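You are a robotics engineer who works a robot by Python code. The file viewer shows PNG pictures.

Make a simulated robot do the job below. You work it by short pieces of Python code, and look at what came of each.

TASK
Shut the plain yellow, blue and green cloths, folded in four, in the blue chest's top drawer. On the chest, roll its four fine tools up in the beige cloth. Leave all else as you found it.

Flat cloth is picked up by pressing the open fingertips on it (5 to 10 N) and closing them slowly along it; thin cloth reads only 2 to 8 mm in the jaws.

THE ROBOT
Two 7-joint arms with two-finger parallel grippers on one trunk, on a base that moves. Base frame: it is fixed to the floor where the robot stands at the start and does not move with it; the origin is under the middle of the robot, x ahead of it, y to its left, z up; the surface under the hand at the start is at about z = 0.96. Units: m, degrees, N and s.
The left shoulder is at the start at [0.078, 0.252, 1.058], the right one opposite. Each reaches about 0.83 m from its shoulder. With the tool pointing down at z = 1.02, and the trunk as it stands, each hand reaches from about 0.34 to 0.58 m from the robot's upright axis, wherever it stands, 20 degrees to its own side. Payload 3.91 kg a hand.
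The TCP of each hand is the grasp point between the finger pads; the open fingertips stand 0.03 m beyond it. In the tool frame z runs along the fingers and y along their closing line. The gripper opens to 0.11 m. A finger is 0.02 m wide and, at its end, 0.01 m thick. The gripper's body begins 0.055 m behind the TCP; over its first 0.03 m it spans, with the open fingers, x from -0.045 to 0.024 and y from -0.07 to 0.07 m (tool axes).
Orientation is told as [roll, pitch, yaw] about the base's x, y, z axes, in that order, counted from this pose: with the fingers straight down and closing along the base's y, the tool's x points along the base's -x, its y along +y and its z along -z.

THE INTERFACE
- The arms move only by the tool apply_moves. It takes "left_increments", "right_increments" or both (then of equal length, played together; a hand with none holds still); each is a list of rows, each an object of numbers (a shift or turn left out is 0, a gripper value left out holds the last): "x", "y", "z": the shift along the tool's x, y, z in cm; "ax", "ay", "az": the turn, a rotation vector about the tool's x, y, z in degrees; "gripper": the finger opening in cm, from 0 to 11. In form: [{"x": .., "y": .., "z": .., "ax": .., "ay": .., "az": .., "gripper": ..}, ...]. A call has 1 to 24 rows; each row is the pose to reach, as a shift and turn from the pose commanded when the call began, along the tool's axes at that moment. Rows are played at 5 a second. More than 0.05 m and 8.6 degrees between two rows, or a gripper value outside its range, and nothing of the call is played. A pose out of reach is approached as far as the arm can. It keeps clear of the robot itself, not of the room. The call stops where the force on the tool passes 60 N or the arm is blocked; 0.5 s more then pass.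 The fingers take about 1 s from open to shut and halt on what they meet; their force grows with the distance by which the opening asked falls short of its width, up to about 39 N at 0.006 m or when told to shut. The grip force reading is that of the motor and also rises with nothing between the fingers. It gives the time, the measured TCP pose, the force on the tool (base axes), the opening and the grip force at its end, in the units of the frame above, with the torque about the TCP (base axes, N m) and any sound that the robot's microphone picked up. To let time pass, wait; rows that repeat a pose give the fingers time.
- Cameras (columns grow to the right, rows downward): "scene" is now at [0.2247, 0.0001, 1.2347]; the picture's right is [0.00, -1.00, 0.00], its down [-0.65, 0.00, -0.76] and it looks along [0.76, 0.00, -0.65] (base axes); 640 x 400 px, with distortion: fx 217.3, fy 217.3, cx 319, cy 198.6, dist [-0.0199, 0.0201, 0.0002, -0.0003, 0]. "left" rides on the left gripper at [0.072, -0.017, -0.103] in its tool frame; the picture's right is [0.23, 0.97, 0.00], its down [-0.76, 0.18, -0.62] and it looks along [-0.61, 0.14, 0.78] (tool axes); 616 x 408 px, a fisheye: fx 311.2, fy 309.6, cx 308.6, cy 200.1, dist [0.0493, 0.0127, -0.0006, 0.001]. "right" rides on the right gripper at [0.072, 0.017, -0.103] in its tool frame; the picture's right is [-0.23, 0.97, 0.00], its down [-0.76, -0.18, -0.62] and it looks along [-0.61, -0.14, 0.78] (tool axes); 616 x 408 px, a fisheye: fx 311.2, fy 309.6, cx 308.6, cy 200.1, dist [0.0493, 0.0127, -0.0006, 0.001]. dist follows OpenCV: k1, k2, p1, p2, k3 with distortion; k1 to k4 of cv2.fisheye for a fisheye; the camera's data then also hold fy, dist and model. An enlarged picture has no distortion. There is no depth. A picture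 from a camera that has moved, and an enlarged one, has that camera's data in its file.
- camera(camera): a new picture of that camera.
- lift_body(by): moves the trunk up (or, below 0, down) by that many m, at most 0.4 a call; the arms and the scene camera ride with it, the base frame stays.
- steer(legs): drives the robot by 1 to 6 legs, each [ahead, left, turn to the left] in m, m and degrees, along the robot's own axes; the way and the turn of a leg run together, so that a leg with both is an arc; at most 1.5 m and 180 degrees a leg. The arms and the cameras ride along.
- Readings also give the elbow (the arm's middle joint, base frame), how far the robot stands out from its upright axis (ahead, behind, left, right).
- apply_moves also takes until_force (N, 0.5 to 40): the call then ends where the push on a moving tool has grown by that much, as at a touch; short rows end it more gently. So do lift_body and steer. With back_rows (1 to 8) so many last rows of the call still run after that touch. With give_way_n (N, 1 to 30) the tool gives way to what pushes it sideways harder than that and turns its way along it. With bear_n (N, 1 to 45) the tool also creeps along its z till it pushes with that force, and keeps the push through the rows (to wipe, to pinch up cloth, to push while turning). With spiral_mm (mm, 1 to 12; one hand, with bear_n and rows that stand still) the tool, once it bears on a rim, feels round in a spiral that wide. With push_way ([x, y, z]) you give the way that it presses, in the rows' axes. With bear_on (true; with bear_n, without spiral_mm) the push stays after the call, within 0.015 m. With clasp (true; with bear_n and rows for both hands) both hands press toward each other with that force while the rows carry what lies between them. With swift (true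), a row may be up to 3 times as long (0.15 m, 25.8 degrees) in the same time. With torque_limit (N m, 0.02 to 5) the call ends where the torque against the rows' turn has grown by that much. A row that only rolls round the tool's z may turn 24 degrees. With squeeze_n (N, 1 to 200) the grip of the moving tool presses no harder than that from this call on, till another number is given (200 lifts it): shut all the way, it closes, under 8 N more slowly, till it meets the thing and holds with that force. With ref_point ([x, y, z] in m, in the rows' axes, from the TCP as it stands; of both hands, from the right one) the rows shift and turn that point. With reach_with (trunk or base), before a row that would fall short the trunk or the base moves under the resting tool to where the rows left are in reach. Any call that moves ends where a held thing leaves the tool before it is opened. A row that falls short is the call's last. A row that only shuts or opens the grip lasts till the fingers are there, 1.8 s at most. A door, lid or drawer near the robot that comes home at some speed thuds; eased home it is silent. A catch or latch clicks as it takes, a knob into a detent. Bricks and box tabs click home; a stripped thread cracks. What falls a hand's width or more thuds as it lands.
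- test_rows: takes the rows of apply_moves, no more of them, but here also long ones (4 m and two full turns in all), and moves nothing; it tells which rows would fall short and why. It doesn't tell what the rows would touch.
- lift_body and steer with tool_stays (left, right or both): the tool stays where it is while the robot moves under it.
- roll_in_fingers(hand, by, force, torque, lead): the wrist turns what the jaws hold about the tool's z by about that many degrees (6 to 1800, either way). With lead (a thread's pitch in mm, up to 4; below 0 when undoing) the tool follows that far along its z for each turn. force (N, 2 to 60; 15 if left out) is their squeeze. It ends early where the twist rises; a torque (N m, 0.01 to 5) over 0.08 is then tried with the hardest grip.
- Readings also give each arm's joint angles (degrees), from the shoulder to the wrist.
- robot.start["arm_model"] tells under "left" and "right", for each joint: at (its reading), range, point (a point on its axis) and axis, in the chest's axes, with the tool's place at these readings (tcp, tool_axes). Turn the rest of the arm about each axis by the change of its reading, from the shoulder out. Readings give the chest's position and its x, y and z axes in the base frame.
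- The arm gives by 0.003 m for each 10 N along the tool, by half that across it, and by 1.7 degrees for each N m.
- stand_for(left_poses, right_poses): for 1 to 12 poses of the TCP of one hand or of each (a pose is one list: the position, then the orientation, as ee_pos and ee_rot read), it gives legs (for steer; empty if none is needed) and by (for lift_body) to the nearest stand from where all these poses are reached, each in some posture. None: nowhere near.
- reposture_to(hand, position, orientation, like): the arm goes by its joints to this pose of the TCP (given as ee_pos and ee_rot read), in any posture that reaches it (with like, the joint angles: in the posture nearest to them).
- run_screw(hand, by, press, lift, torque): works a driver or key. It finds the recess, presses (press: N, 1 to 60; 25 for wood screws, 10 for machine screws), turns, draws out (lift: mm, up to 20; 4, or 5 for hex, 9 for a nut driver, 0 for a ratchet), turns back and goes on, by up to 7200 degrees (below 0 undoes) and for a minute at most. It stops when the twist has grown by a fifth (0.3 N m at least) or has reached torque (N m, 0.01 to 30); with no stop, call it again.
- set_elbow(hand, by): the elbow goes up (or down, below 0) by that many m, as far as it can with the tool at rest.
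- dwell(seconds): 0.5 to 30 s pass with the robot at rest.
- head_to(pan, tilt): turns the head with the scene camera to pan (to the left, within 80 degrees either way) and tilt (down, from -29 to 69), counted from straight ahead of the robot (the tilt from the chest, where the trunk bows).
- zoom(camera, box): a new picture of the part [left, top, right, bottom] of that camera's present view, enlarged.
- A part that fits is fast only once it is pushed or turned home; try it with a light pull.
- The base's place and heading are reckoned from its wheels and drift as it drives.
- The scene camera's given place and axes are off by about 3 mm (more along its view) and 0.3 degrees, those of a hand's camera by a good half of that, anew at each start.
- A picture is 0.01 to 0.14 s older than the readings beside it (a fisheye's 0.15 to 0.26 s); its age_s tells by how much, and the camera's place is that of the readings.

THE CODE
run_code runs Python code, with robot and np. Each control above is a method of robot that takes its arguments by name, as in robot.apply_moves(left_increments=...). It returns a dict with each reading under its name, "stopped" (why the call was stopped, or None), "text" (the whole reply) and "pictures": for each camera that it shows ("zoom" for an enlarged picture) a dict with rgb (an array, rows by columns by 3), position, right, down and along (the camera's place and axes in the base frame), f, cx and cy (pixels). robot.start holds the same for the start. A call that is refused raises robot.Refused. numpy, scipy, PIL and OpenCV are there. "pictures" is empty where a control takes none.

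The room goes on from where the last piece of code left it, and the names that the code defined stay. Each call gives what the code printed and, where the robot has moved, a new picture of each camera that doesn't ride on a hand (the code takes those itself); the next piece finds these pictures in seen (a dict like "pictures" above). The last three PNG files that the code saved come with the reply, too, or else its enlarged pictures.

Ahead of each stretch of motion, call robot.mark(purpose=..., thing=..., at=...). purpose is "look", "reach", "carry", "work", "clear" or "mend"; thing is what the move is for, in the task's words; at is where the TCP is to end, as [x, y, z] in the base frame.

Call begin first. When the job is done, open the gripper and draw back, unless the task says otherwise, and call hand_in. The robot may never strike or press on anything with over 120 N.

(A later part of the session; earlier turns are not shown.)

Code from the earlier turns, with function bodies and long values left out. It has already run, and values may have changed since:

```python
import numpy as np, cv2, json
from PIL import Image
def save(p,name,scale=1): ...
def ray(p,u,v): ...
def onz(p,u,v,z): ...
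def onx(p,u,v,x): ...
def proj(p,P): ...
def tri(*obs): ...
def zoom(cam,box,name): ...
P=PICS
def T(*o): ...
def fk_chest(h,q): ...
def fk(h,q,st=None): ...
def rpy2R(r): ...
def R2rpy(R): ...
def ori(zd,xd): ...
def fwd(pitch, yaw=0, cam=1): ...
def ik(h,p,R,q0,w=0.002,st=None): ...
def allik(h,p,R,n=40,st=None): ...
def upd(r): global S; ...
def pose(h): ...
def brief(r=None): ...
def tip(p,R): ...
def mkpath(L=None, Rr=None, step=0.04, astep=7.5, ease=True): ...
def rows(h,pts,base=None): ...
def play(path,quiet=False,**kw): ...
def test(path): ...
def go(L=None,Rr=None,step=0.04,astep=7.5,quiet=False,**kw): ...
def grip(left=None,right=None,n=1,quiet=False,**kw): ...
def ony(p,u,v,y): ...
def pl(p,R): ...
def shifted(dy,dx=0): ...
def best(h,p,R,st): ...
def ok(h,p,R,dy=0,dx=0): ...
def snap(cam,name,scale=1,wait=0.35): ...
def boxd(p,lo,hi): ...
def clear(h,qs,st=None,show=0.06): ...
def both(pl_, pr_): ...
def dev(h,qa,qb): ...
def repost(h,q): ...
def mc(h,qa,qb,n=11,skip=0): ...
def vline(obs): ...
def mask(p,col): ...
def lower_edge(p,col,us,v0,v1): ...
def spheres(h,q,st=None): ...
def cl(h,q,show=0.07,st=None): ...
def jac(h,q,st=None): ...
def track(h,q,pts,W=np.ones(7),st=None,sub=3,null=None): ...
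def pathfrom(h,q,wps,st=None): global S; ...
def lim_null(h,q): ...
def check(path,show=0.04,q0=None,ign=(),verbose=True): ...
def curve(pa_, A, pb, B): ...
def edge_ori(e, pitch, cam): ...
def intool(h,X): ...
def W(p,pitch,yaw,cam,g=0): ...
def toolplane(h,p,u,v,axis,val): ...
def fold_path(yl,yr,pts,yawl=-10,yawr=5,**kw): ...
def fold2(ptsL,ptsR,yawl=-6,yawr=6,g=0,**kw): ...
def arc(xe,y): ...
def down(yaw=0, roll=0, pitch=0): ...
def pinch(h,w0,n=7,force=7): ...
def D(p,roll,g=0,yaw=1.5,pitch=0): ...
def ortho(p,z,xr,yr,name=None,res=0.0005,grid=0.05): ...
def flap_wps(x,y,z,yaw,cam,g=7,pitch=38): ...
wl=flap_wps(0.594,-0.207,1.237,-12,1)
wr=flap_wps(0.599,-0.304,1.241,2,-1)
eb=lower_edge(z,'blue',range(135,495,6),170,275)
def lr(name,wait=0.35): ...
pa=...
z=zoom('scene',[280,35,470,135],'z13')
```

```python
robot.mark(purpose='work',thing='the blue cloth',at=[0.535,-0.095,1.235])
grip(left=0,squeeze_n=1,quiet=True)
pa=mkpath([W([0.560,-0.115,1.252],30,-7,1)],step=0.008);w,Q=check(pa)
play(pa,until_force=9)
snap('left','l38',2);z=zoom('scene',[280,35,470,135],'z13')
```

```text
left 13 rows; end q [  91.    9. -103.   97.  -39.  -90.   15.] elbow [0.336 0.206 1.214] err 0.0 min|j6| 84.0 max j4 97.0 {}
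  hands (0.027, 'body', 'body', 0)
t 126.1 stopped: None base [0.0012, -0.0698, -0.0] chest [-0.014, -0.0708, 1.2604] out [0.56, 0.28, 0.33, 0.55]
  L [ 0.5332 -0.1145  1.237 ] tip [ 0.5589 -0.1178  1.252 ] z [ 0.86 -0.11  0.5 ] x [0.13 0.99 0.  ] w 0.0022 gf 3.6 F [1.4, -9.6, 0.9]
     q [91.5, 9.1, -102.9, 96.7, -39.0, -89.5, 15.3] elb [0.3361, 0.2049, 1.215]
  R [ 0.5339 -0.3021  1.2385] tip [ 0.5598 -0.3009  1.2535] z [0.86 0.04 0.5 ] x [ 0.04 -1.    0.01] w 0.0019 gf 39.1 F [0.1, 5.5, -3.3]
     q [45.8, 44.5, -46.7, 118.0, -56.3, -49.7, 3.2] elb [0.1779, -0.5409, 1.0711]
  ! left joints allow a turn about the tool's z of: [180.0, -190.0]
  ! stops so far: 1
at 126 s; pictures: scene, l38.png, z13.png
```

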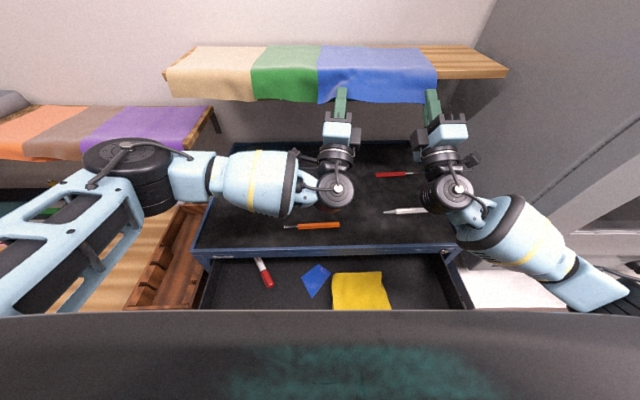

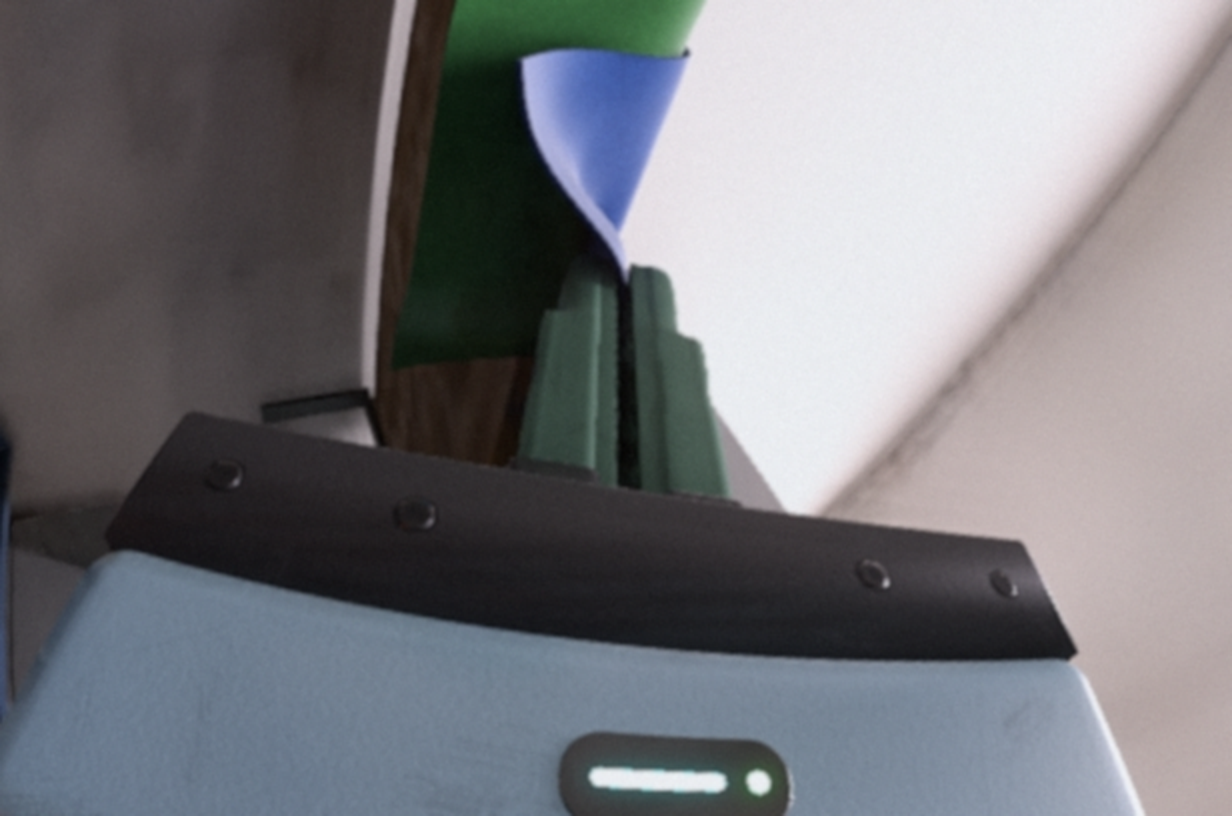

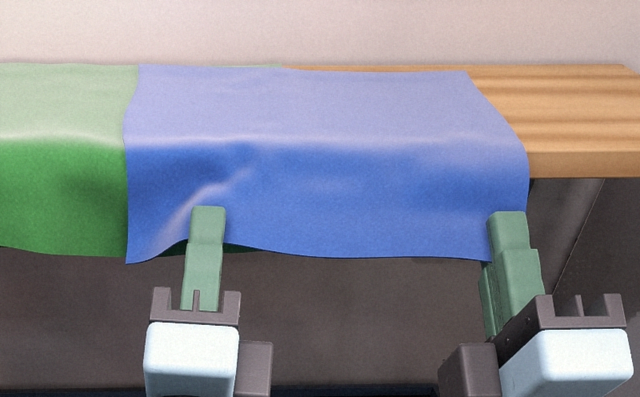

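```python
grip(left=1.8,quiet=True,squeeze_n=200)
go([W([0.566,-0.105,1.251],32,-5,1,1.8),W([0.573,-0.097,1.256],32,-4,1,1.8)],step=0.008,quiet=True)
grip(left=0)
snap('left','l39',2);z=zoom('scene',[280,35,470,135],'z13')
```

```text
t 129.4 stopped: None base [0.0012, -0.0698, -0.0] chest [-0.0139, -0.071, 1.2603] out [0.58, 0.28, 0.34, 0.55]
  L [ 0.549  -0.0915  1.2395] tip [ 0.5744 -0.0929  1.2554] z [ 0.85 -0.05  0.53] x [ 0.05  1.   -0.  ] w 0.0019 gf 38.9 F [1.4, -3.7, 1.0]
     q [91.1, 10.4, -102.4, 94.5, -40.4, -90.6, 14.9] elb [0.3348, 0.2119, 1.2119]
  R [ 0.5341 -0.3048  1.2387] tip [ 0.56   -0.3038  1.2537] z [0.86 0.03 0.5 ] x [ 0.04 -1.    0.  ] w 0.0019 gf 39.3 F [-0.2, -0.5, -3.5]
     q [45.7, 44.6, -46.6, 118.0, -56.3, -50.0, 3.2] elb [0.1771, -0.5409, 1.0709]
  ! left joints allow a turn about the tool's z of: [230.0, -180.0]
  ! stops so far: 1
at 129 s; pictures: scene, l39.png, z13.png
```

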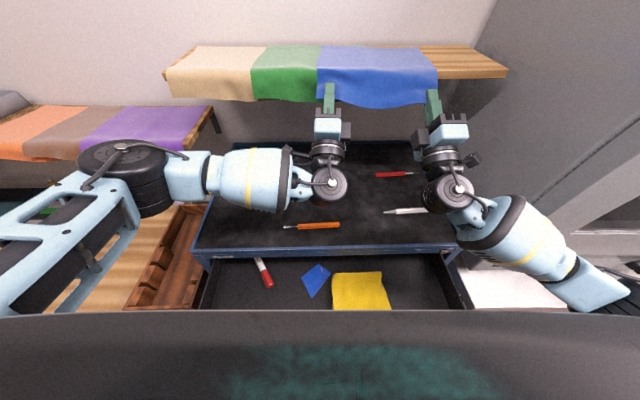

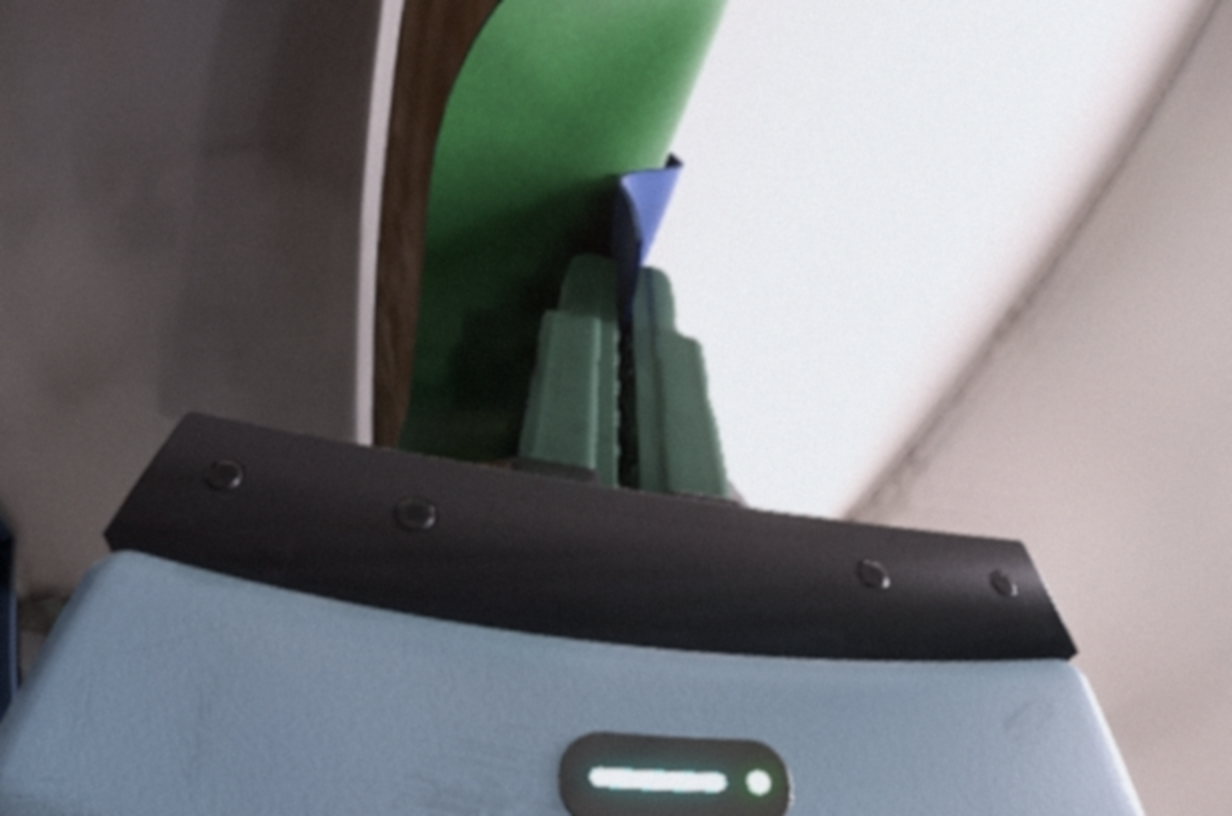

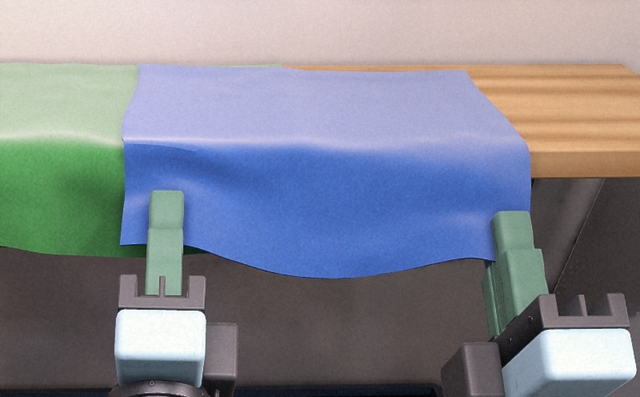

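```python
def two(pts,sep,yawl=-8,yawr=6,**kw):
    return mkpath([W([x,y+sep,z],pt,yawl,1) for x,y,z,pt in pts],[W([x,y,z],pt,yawr,-1) for x,y,z,pt in pts],**kw)
for pts in ([(0.52,-0.275,1.26,15),(0.485,-0.205,1.265,-3),(0.478,-0.14,1.265,-12)],[(0.52,-0.275,1.25,18),(0.485,-0.2,1.25,2),(0.478,-0.13,1.255,-8)]):
    pa=two(pts,0.211,yawl=-8,yawr=3,step=0.018,astep=5);w,Q=check(pa,show=0.06);test(pa)
```

```text
left 13 rows; end q [100.  48. -80. 140.  22. -86.  -7.] elbow [0.251 0.407 1.273] err 0.0 min|j6| 86.0 max j4 140.0 {}
right 13 rows; end q [  71.   17.  -54.  132.   -1. -108.  -35.] elbow [ 0.305 -0.396  1.127] err 0.0 min|j6| 51.0 max j4 139.0 {'oven': (0.03, 'upper', 8)}
13 rows: every row is in reach
left 14 rows; end q [100.  51. -86. 142.  14. -84.  -3.] elbow [0.24  0.419 1.27 ] err 0.0 min|j6| 84.0 max j4 142.0 {}
right 14 rows; end q [  66.   15.  -55.  132.  -10. -104.  -37.] elbow [ 0.294 -0.385  1.1  ] err 0.0 min|j6| 51.0 max j4 139.0 {'oven': (0.043, 'fore', 0)}
14 rows: every row is in reach
at 129 s; pictures: scene
```

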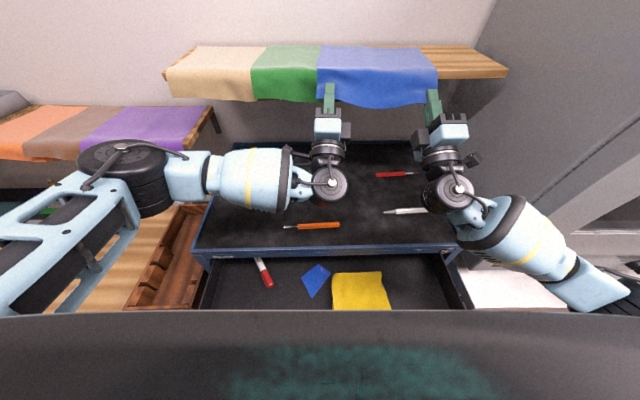

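```python
pa=two([(0.52,-0.28,1.25,18),(0.485,-0.21,1.252,2),(0.478,-0.15,1.26,-10)],0.211,yawl=-7,yawr=3,step=0.016,astep=5);w,Q=check(pa,show=0.06)
if w>0.025:
    robot.mark(purpose='carry',thing='the blue cloth',at=pa['left'][-1][0].tolist())
    play(pa)
    lr('40',wait=0.8)
```

```text
left 14 rows; end q [ 99.  45. -82. 140.  18. -89.  -5.] elbow [0.262 0.395 1.269] err 0.0 min|j6| 89.0 max j4 140.0 {}
right 14 rows; end q [  67.   18.  -53.  134.   -4. -105.  -37.] elbow [ 0.294 -0.403  1.11 ] err 0.0 min|j6| 51.0 max j4 140.0 {'oven': (0.039, 'upper', 10)}
t 132.7 stopped: None base [0.0012, -0.0698, -0.0] chest [-0.0133, -0.0711, 1.26] out [0.48, 0.28, 0.53, 0.41]
  L [0.4477 0.064  1.2644] tip [0.477  0.0603 1.2592] z [ 0.98 -0.12 -0.17] x [ 0.12  0.99 -0.  ] w 0.0019 gf 39.5 F [0.9, -3.1, 1.3]
     q [100.1, 44.9, -83.0, 140.3, 17.5, -89.5, -4.3] elb [0.263, 0.3952, 1.2699]
  R [ 0.4482 -0.1513  1.2652] tip [ 0.4777 -0.1498  1.2599] z [ 0.98  0.05 -0.18] x [ 0.05 -1.    0.  ] w 0.0019 gf 39.1 F [0.5, -1.5, -2.6]
     q [67.6, 17.8, -52.5, 134.3, -4.2, -105.7, -37.5] elb [0.2949, -0.402, 1.109]
  ! left joints allow a turn about the tool's z of: [220.0, -250.0]
  ! right joints allow a turn about the tool's z of: [100.0, -230.0]
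  ! stops so far: 1
at 134 s; pictures: scene, lr40.png
```

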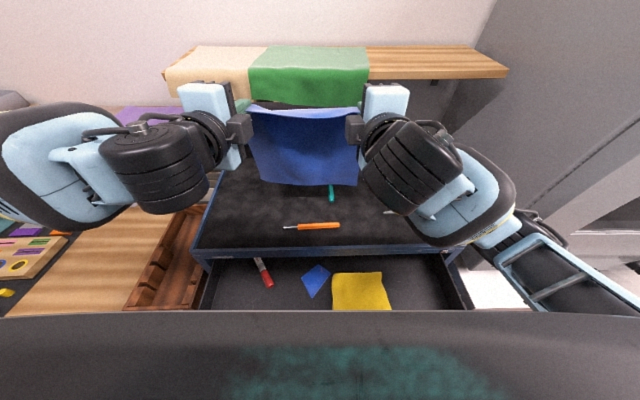

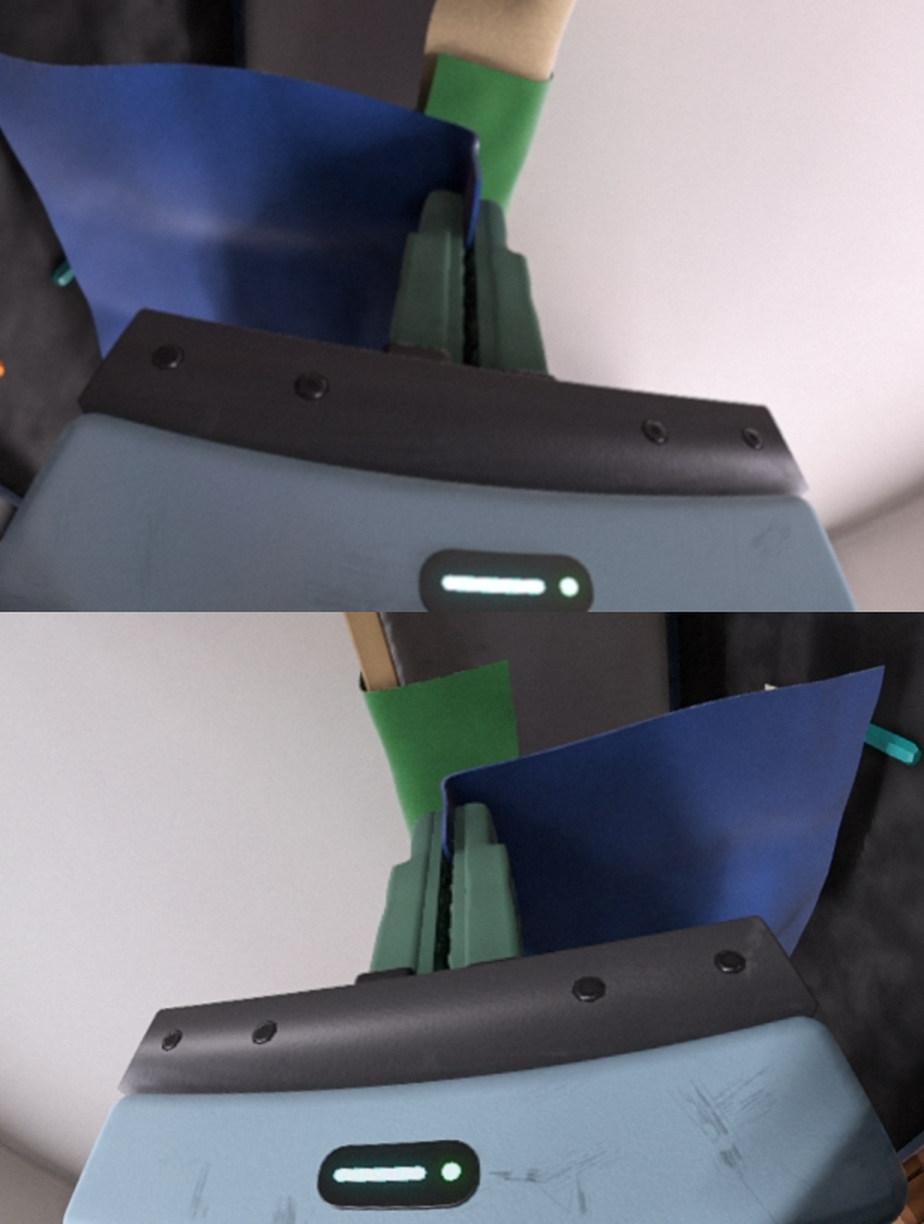

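```python
pa=two([(0.468,-0.052,1.235,-24),(0.466,-0.051,1.203,-30),(0.495,-0.051,1.165,-32),(0.528,-0.051,1.122,-34)],0.211,yawl=-9,yawr=6,step=0.018,astep=5);w,Q=check(pa,show=0.06);r=test(pa)
if w>0.025 and 'every row' in r['text']:
    robot.mark(purpose='work',thing='the blue cloth',at=pa['left'][-1][0].tolist())
    play(pa)
    snap('left','l41',2,wait=0.4);snap('right','r41',2,wait=0);snap('scene','s41',2,wait=0)
```

```text
left 14 rows; end q [ 93.  61. -87. 127.  37. -63. -21.] elbow [0.195 0.457 1.243] err 0.0029 min|j6| 63.0 max j4 142.0 {}
right 14 rows; end q [  63.    4.  -56.  108.    4. -100.  -37.] elbow [ 0.289 -0.323  1.078] err 0.0078 min|j6| 100.0 max j4 133.0 {}
14 rows: every row is in reach
t 139.6 stopped: None base [0.0012, -0.0698, -0.0] chest [-0.0148, -0.071, 1.2606] out [0.54, 0.28, 0.59, 0.32]
  L [0.5038 0.1632 1.1388] tip [0.5285 0.1594 1.1222] z [ 0.82 -0.13 -0.55] x [0.15 0.99 0.  ] w 0.0019 gf 39.2 F [0.3, -2.2, 1.1]
     q [91.3, 60.4, -85.4, 126.4, 36.0, -63.9, -20.9] elb [0.195, 0.4549, 1.24]
  R [ 0.5041 -0.0541  1.1396] tip [ 0.5289 -0.0514  1.123 ] z [ 0.83  0.09 -0.55] x [ 0.1  -0.99 -0.01] w 0.0019 gf 39.4 F [1.1, -1.7, -1.3]
     q [61.8, 4.2, -55.2, 108.0, 3.8, -99.3, -37.0] elb [0.286, -0.3231, 1.077]
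  ! left joints allow a turn about the tool's z of: [180.0, -280.0]
  ! right joints allow a turn about the tool's z of: [80.0, -210.0]
  ! stops so far: 1
at 140 s; pictures: scene, l41.png, r41.png, s41.png
```

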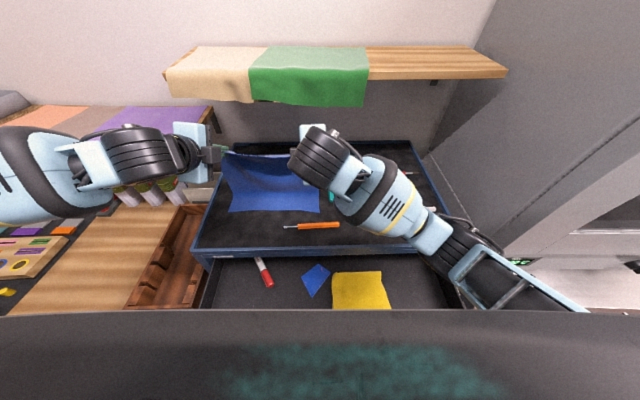

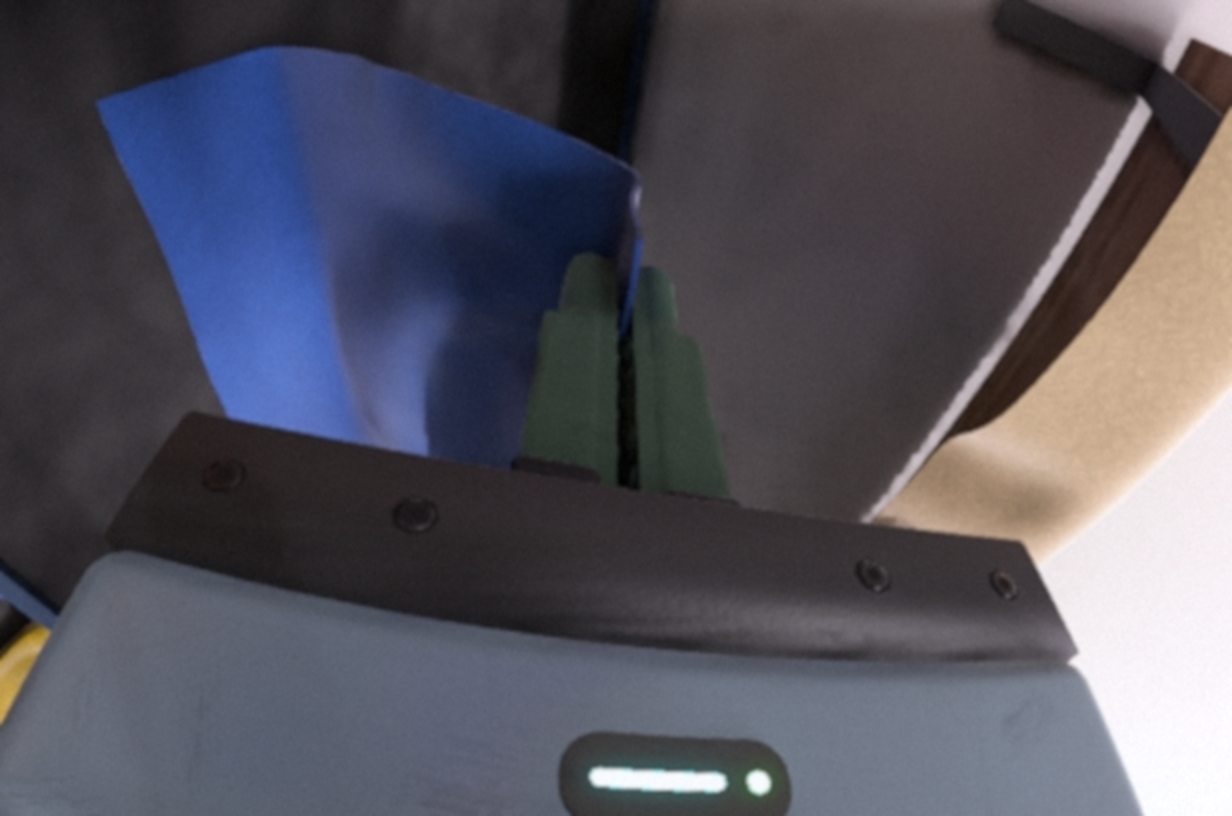

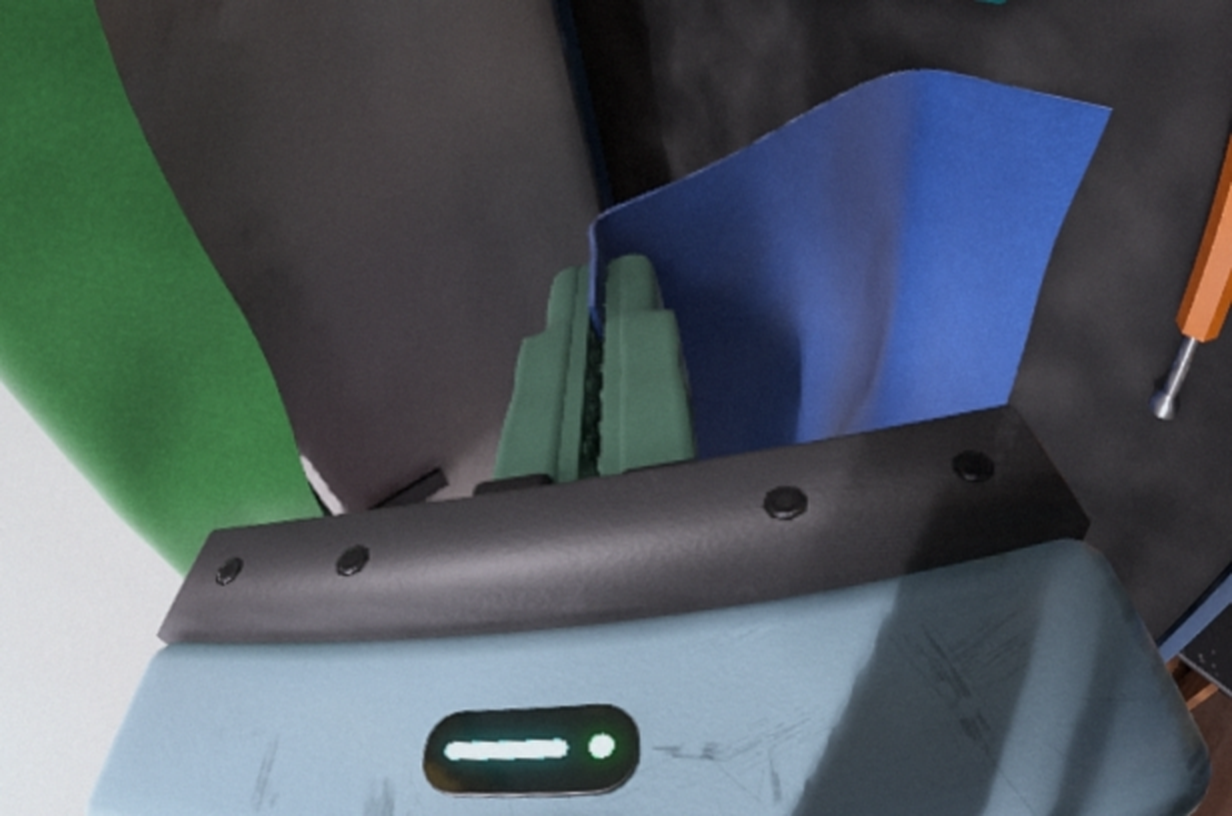

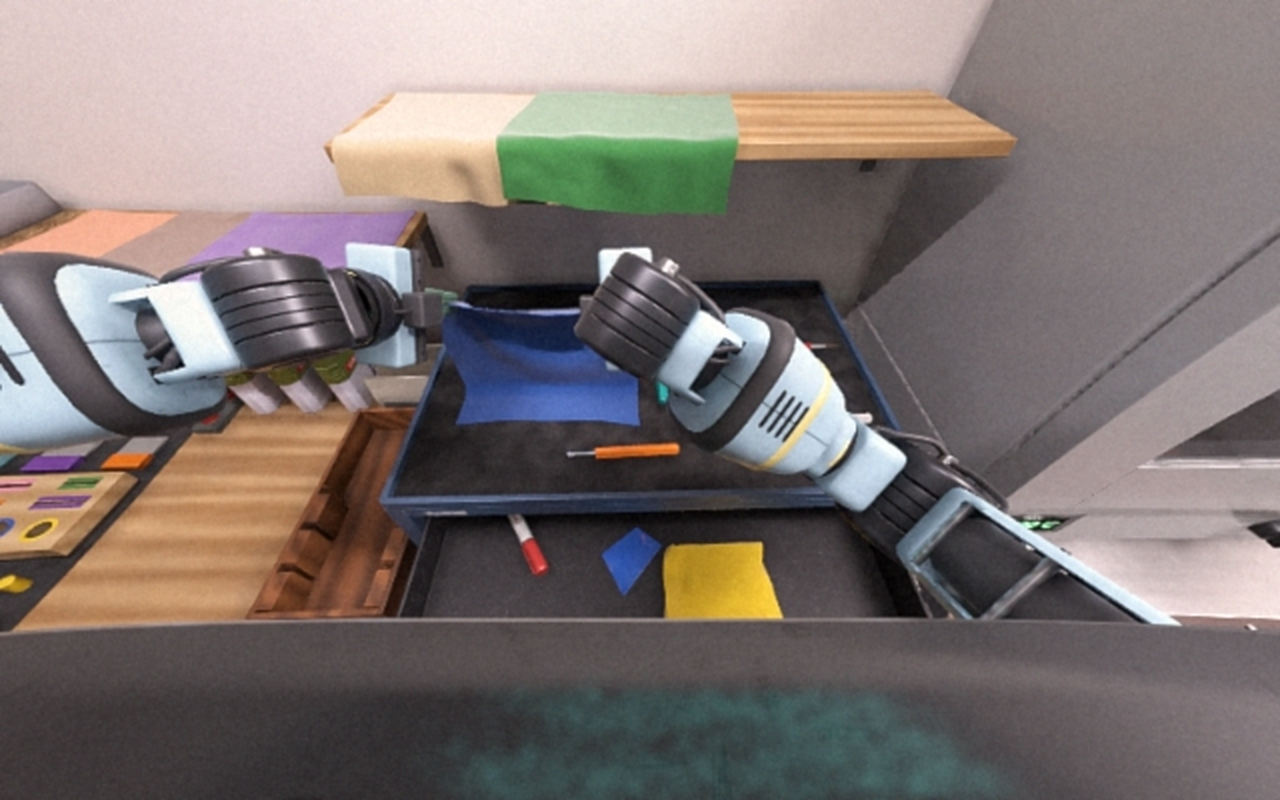

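```python
cL=onz(P['l41'],97/2,103/2,0.955);cR=onz(P['r41'],1112/2,109/2,0.957);print(cL,cR,onz(P['s41'],456/2,423/2,0.958),onz(P['s41'],320,212.5,0.958))
eL=toolplane('left',P['l41'],622/2,335/2,0,0.01);eR=toolplane('right',P['r41'],599/2,330/2,0,0.01);print(eL,eR)
kL=toolplane('left',P['l41'],640/2,240/2,2,eL[2]);kR=toolplane('right',P['r41'],592/2,310/2,2,eR[2]);print(kL,kR)
```

```text
[0.4675 0.188  0.955 ] [ 0.4744 -0.0715  0.957 ] [0.4762 0.1881 0.958 ] [ 0.473  -0.0732  0.958 ]
[ 0.01   -0.0024 -0.0032] [ 0.01   -0.0005  0.0004]
[ 0.03   -0.0039 -0.0032] [ 0.0147 -0.0007  0.0004]
at 140 s; pictures: none, as the robot has not moved
```

```python
def arc(xe,y):
    return [(xe+0.05,y,1.075,-37),(xe+0.044,y,1.033,-46),(xe+0.018,y,0.993,-53),(xe,y,0.974,-55)]
pa=fold2(arc(0.5045,0.158),arc(0.505,-0.054),step=0.016);w,Q=check(pa)
if w>0.015:
    robot.mark(purpose='work',thing='the blue cloth',at=pa['left'][-1][0].tolist())
    play(pa)
    snap('left','l42',2,wait=0.4);snap('right','r42',2,wait=0)
```

```text
left 12 rows; end q [ 84.  54. -92. 117.  44. -65. -22.] elbow [0.22  0.431 1.205] err 0.0 min|j6| 63.0 max j4 125.0 {'chest': (0.032, 'body', 11)}
right 12 rows; end q [ 53.   4. -56.  98.  13. -97. -38.] elbow [ 0.253 -0.322  1.034] err 0.0 min|j6| 92.0 max j4 107.0 {'chest': (0.032, 'body', 11)}
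t 142.7 stopped: None base [0.0012, -0.0698, -0.0] chest [-0.0143, -0.0709, 1.2605] out [0.51, 0.28, 0.57, 0.32]
  L [0.4864 0.1597 0.9991] tip [0.5034 0.1579 0.9745] z [ 0.57 -0.06 -0.82] x [0.1  0.99 0.  ] w 0.0019 gf 38.3 F [0.3, -1.2, 0.8]
     q [85.1, 53.6, -93.4, 116.8, 44.8, -65.3, -21.9] elb [0.2211, 0.4309, 1.2079]
  R [ 0.4872 -0.0558  0.9982] tip [ 0.5041 -0.054   0.9735] z [ 0.56  0.06 -0.82] x [ 0.1  -0.99  0.  ] w 0.0019 gf 38.7 F [0.4, -1.0, -1.6]
     q [52.6, 3.9, -55.4, 98.1, 12.8, -97.9, -37.7] elb [0.253, -0.3211, 1.0329]
  ! left joints allow a turn about the tool's z of: [180.0, -270.0]
  ! right joints allow a turn about the tool's z of: [80.0, -200.0]
  ! stops so far: 1
at 143 s; pictures: scene, l42.png, r42.png
```

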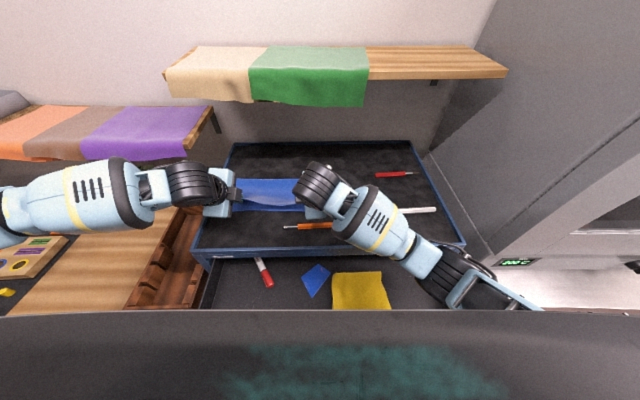

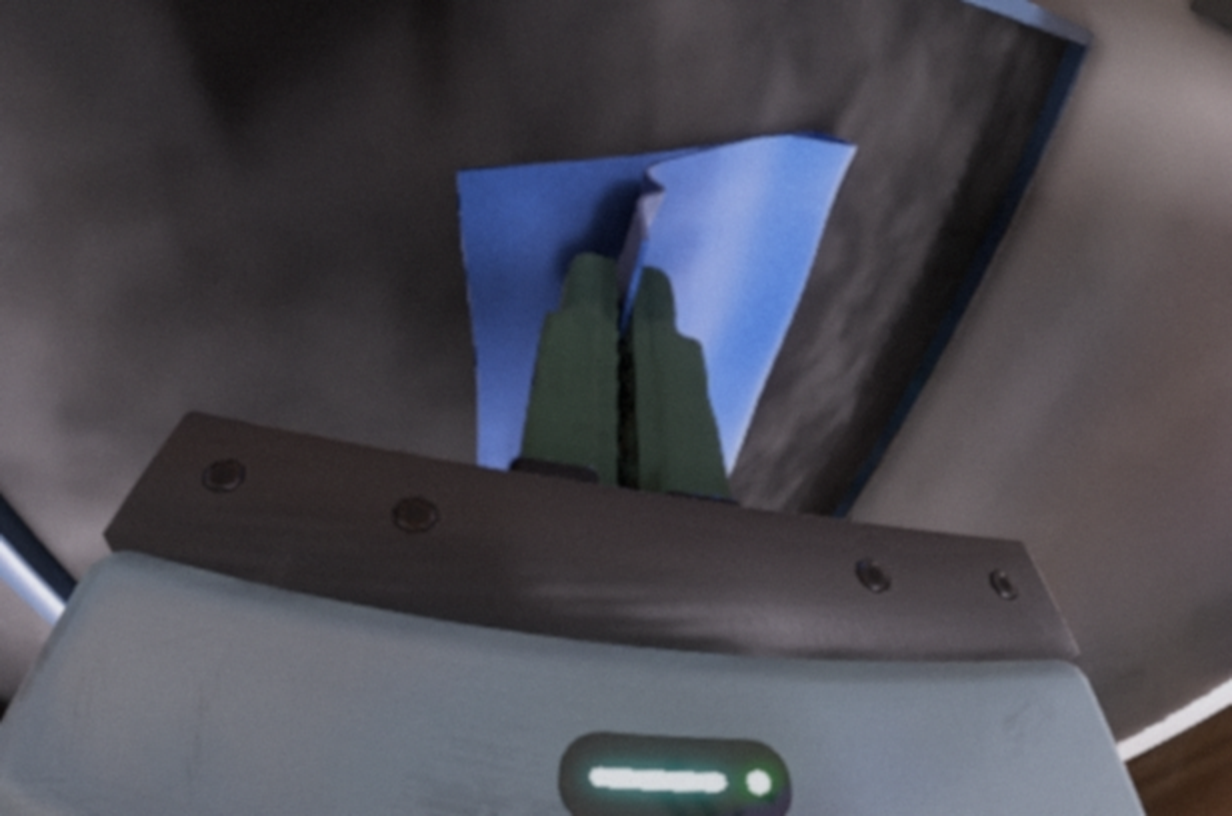

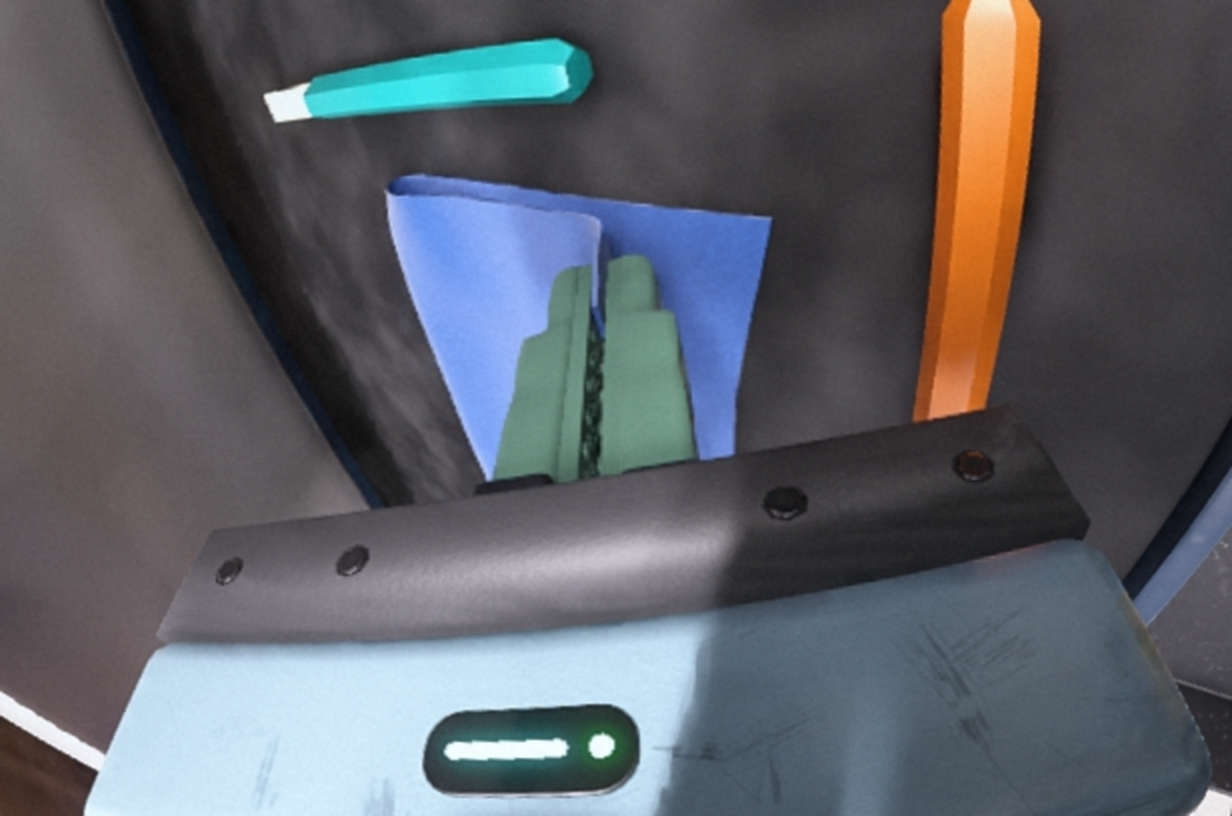

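```python
robot.mark(purpose='clear',thing='the blue cloth',at=[0.44,0.158,1.06])
grip(left=1.5,right=1.5,quiet=True)
pa=mkpath([W([0.468,0.158,0.988],-55,-6,1,1.8),W([0.455,0.15,1.035],-62,-6,1,3)],[W([0.470,-0.054,0.990],-55,6,-1,1.8),W([0.46,-0.11,1.06],-42,6,-1,3)],step=0.02);w,Q=check(pa)
if w>0.015:
    play(pa)
    lr('43');z=zoom('scene',[190,140,370,250],'z10')
```

```text
left 8 rows; end q [ 93.  56. -90. 125.  60. -77. -23.] elbow [0.218 0.438 1.239] err 0.0 min|j6| 66.0 max j4 126.0 {'chest': (0.036, 'body', 0)}
right 8 rows; end q [  52.   14.  -55.  124.    8. -107.  -35.] elbow [ 0.249 -0.379  1.036] err 0.0 min|j6| 100.0 max j4 124.0 {'chest': (0.036, 'body', 0), 'drawer': (0.038, 'upper', 3)}
t 145.4 stopped: None base [0.0012, -0.0698, -0.0] chest [-0.0144, -0.0709, 1.2604] out [0.48, 0.28, 0.57, 0.38]
  L [0.441  0.1523 1.0615] tip [0.455  0.1508 1.035 ] z [ 0.47 -0.05 -0.88] x [0.11 0.99 0.  ] w 0.0298 gf 0.1 F [0.1, -0.9, 0.7]
     q [91.8, 55.7, -88.7, 125.1, 59.9, -77.0, -23.6] elb [0.217, 0.439, 1.2371]
  R [ 0.4369 -0.1123  1.0799] tip [ 0.4591 -0.11    1.0599] z [ 0.74  0.08 -0.67] x [ 0.11 -0.99  0.  ] w 0.0288 gf 0.1 F [1.1, -1.6, -2.0]
     q [51.9, 13.8, -55.1, 123.9, 7.5, -106.6, -35.5] elb [0.2471, -0.3779, 1.0341]
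  ! left joints allow a turn about the tool's z of: [170.0, -230.0]
  ! right joints allow a turn about the tool's z of: [90.0, -230.0]
  ! stops so far: 1
at 145 s; pictures: scene, lr43.png, z10.png
```

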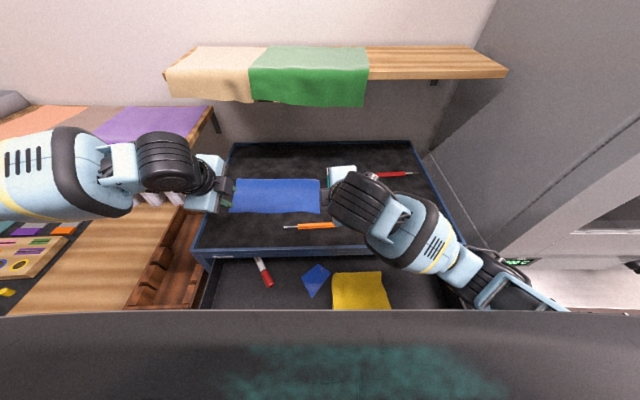

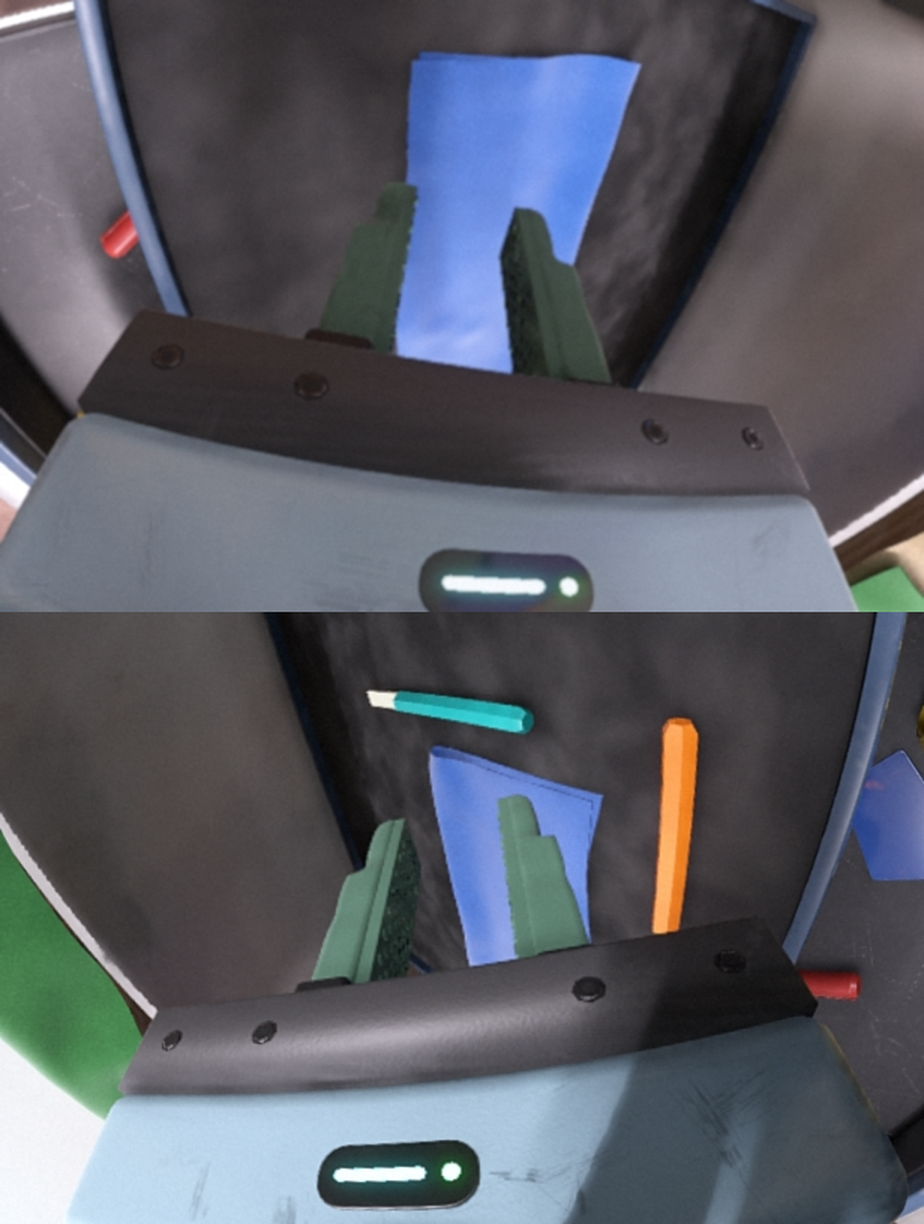

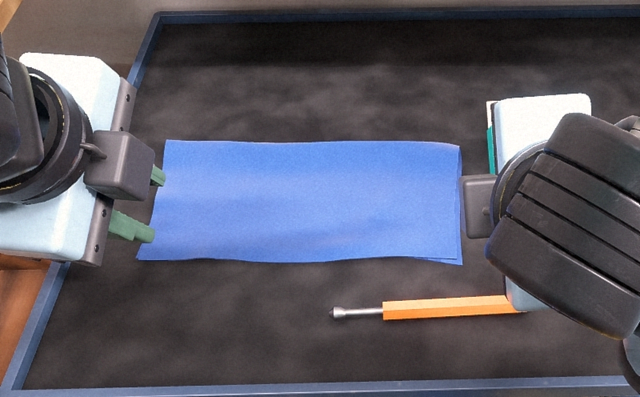

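```python
C=[onz(z,165,140,0.963),onz(z,460,144,0.963),onz(z,461,264,0.959),onz(z,136,259,0.959)];print(np.array(C),np.mean(C,0))
Rp=down(1,0,0)
pl_=mkpath(L=[(tip([0.50,0.10,1.015],down(-40,0,12)),down(-40,0,12),4),(tip([0.525,0.058,0.985],Rp),Rp,5)])
for park in ([0.545,-0.27,1.32,15],[0.55,-0.30,1.25,10],[0.55,-0.22,1.30,10]):
    pr_=mkpath(Rr=[W([0.50,-0.20,1.14],-15,5,-1,5),W(park[:3],park[3],0,-1,7)])
    pa=both(pl_,pr_);w,Q=check(pa,show=0.05)
    q=ik('left',tip([0.48,0.05,1.115],Rp),Rp,np.array([99.2,26.7,-78.7,89.2,91.2,-102.0,63.8]))[0]
    pts=pathfrom('left',q,[D([0.38,-0.03,1.125],40),D([0.28,-0.10,1.11],60),D([0.275,-0.2,1.045],62),D([0.275,-0.365,1.01],58),D([0.275,-0.32,0.95],52),D([0.275,-0.27,0.90],48),D([0.275,-0.243,0.878],46)])
    check({'left':pts},q0={'left':q,'right':Q['right']},ign=('drawer',),show=0.05)
```

```text
[[ 0.6086  0.197   0.963 ]
 [ 0.6037 -0.0713  0.963 ]
 [ 0.4691 -0.0721  0.959 ]
 [ 0.4738  0.1866  0.959 ]] [0.5388 0.06   0.961 ]
left 15 rows; end q [ 87.  24. -83.  78.  80. -91.  54.] elbow [0.318 0.287 1.205] err 0.0 min|j6| 78.0 max j4 123.0 {'shelf': (0.041, 'wrist', 14), 'flaps': (0.008, 'wrist', 14)}
right 15 rows; end q [ 58.  38. -43. 129. -18. -68. -30.] elbow [ 0.231 -0.512  1.1  ] err 0.0 min|j6| 68.0 max j4 134.0 {'oven': (0.033, 'fore', 14), 'drawer': (0.044, 'upper', 0)}
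left 23 rows; end q [ 55.  12. -88. 105.  46. -47.  93.] elbow [0.251 0.223 1.035] err 0.0 min|j6| 46.0 max j4 137.0 {'chest': (0.031, 'body', 21)}
  hands (0.02, 'body', 'fore', 16)
left 15 rows; end q [ 87.  24. -83.  78.  80. -91.  54.] elbow [0.318 0.287 1.205] err 0.0 min|j6| 78.0 max j4 123.0 {'shelf': (0.041, 'wrist', 14), 'flaps': (0.008, 'wrist', 14)}
right 15 rows; end q [ 49.  44. -42. 129. -19. -63. -25.] elbow [ 0.189 -0.542  1.085] err 0.0 min|j6| 63.0 max j4 134.0 {'drawer': (0.045, 'upper', 0)}
left 23 rows; end q [ 55.  12. -88. 105.  46. -47.  93.] elbow [0.251 0.223 1.035] err 0.0 min|j6| 46.0 max j4 137.0 {'chest': (0.031, 'body', 21)}
  hands (0.012, 'body', 'fore', 16)
left 15 rows; end q [ 87.  24. -83.  78.  80. -91.  54.] elbow [0.318 0.287 1.205] err 0.0 min|j6| 78.0 max j4 123.0 {'shelf': (0.041, 'wrist', 14), 'flaps': (0.008, 'wrist', 14)}
right 15 rows; end q [ 61.  30. -47. 126. -19. -76. -33.] elbow [ 0.258 -0.468  1.094] err 0.0 min|j6| 76.0 max j4 134.0 {'oven': (0.04, 'upper', 14), 'drawer': (0.044, 'upper', 0)}
left 23 rows; end q [ 55.  12. -88. 105.  46. -47.  93.] elbow [0.251 0.223 1.035] err 0.0 min|j6| 46.0 max j4 137.0 {'chest': (0.031, 'body', 21)}
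  hands (-0.007, 'body', 'fore', 16)
at 145 s; pictures: none, as the robot has not moved
```

```python
ptsL=pts
for park in ([0.52,-0.28,1.40,10,0],[0.52,-0.30,1.38,20,0],[0.50,-0.26,1.40,15,15],[0.50,-0.28,1.36,10,20],[0.47,-0.25,1.34,0,30]):
    pr_=mkpath(Rr=[W([0.51,-0.20,1.16],-12,5,-1,5),W(park[:3],park[3],park[4],-1,7)])
    print(park);w,Q=check(pr_,show=0.05)
    print('   ',check({'left':ptsL[8:]},q0={'left':track('left',q,ptsL[:8])[-1],'right':Q['right']},ign=('drawer','chest','torso'),verbose=False)[0])
```

```text
[0.52, -0.28, 1.4, 10, 0]
right 12 rows; end q [ 71.  37. -36. 131.   2. -82. -41.] elbow [ 0.265 -0.507  1.156] err 0.0 min|j6| 82.0 max j4 135.0 {'oven': (0.012, 'fore', 11), 'drawer': (0.046, 'upper', 0)}
    0.091
[0.52, -0.3, 1.38, 20, 0]
right 11 rows; end q [ 61.  43. -37. 133. -13. -68. -32.] elbow [ 0.227 -0.535  1.125] err 0.0 min|j6| 68.0 max j4 135.0 {'oven': (0.035, 'fore', 10), 'drawer': (0.046, 'upper', 0)}
    0.065
[0.5, -0.26, 1.4, 15, 15]
right 11 rows; end q [ 66.  45. -33. 135.  10. -62. -36.] elbow [ 0.23  -0.545  1.148] err 0.0 min|j6| 62.0 max j4 137.0 {'oven': (0.036, 'fore', 10), 'drawer': (0.047, 'upper', 0)}
    0.1
[0.5, -0.28, 1.36, 10, 20]
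right 11 rows; end q [ 59.  54. -31. 135.  18. -52. -35.] elbow [ 0.183 -0.585  1.151] err 0.0 min|j6| 52.0 max j4 137.0 {'oven': (0.038, 'fore', 10), 'drawer': (0.047, 'upper', 0)}
    0.115
[0.47, -0.25, 1.34, 0, 30]
right 10 rows; end q [ 63.  58. -30. 138.  39. -52. -43.] elbow [ 0.177 -0.596  1.169] err 0.0 min|j6| 52.0 max j4 138.0 {'oven': (0.045, 'fore', 9), 'drawer': (0.047, 'upper', 0)}
    0.128
at 145 s; pictures: none, as the robot has not moved
```

```python
pl_=mkpath(L=[(tip([0.495,0.10,1.015],down(-40,0,12)),down(-40,0,12),4),(tip([0.524,0.058,0.982],Rp),Rp,5)])
pr_=mkpath(Rr=[W([0.505,-0.20,1.16],-12,10,-1,5),W([0.48,-0.25,1.32],2,28,-1,7)])
pa=both(pl_,pr_);w,Q=check(pa,show=0.05,ign=('flaps',));r=test(pa)
if w>0.025 and 'every row' in r['text']:
    robot.mark(purpose='reach',thing='the blue cloth',at=[0.524,0.058,0.988])
    play(pa);snap('left','l44',2)
```

```text
left 15 rows; end q [ 87.  24. -83.  78.  80. -91.  55.] elbow [0.317 0.287 1.204] err 0.0 min|j6| 78.0 max j4 124.0 {'shelf': (0.044, 'wrist', 14)}
right 15 rows; end q [ 58.  56. -31. 138.  30. -50. -40.] elbow [ 0.174 -0.591  1.151] err 0.0 min|j6| 50.0 max j4 138.0 {'oven': (0.046, 'fore', 14), 'drawer': (0.045, 'upper', 0)}
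15 rows: every row is in reach
t 149.1 stopped: None base [0.0012, -0.0698, -0.0] chest [-0.0134, -0.0708, 1.2599] out [0.58, 0.28, 0.43, 0.6]
  L [0.5248 0.0579 1.0124] tip [0.5248 0.0578 0.9824] z [ 0. -0. -1.] x [-1.   -0.02  0.  ] w 0.049 gf 0.1 F [-0.1, 0.0, 0.1]
     q [87.9, 23.8, -83.6, 78.0, 80.6, -90.2, 54.8] elb [0.3181, 0.2881, 1.206]
  R [ 0.4545 -0.2642  1.3191] tip [ 0.481  -0.2502  1.3201] z [0.88 0.47 0.03] x [ 0.47 -0.88  0.  ] w 0.071 gf 0.0 F [-0.4, -1.5, -3.4]
     q [58.4, 56.3, -31.3, 137.8, 29.9, -50.5, -40.3] elb [0.1751, -0.5911, 1.1511]
  ! left joints allow a turn about the tool's z of: [220.0, -120.0]
  ! right joints allow a turn about the tool's z of: [210.0, -200.0]
  ! stops so far: 1
at 149 s; pictures: scene, l44.png
```

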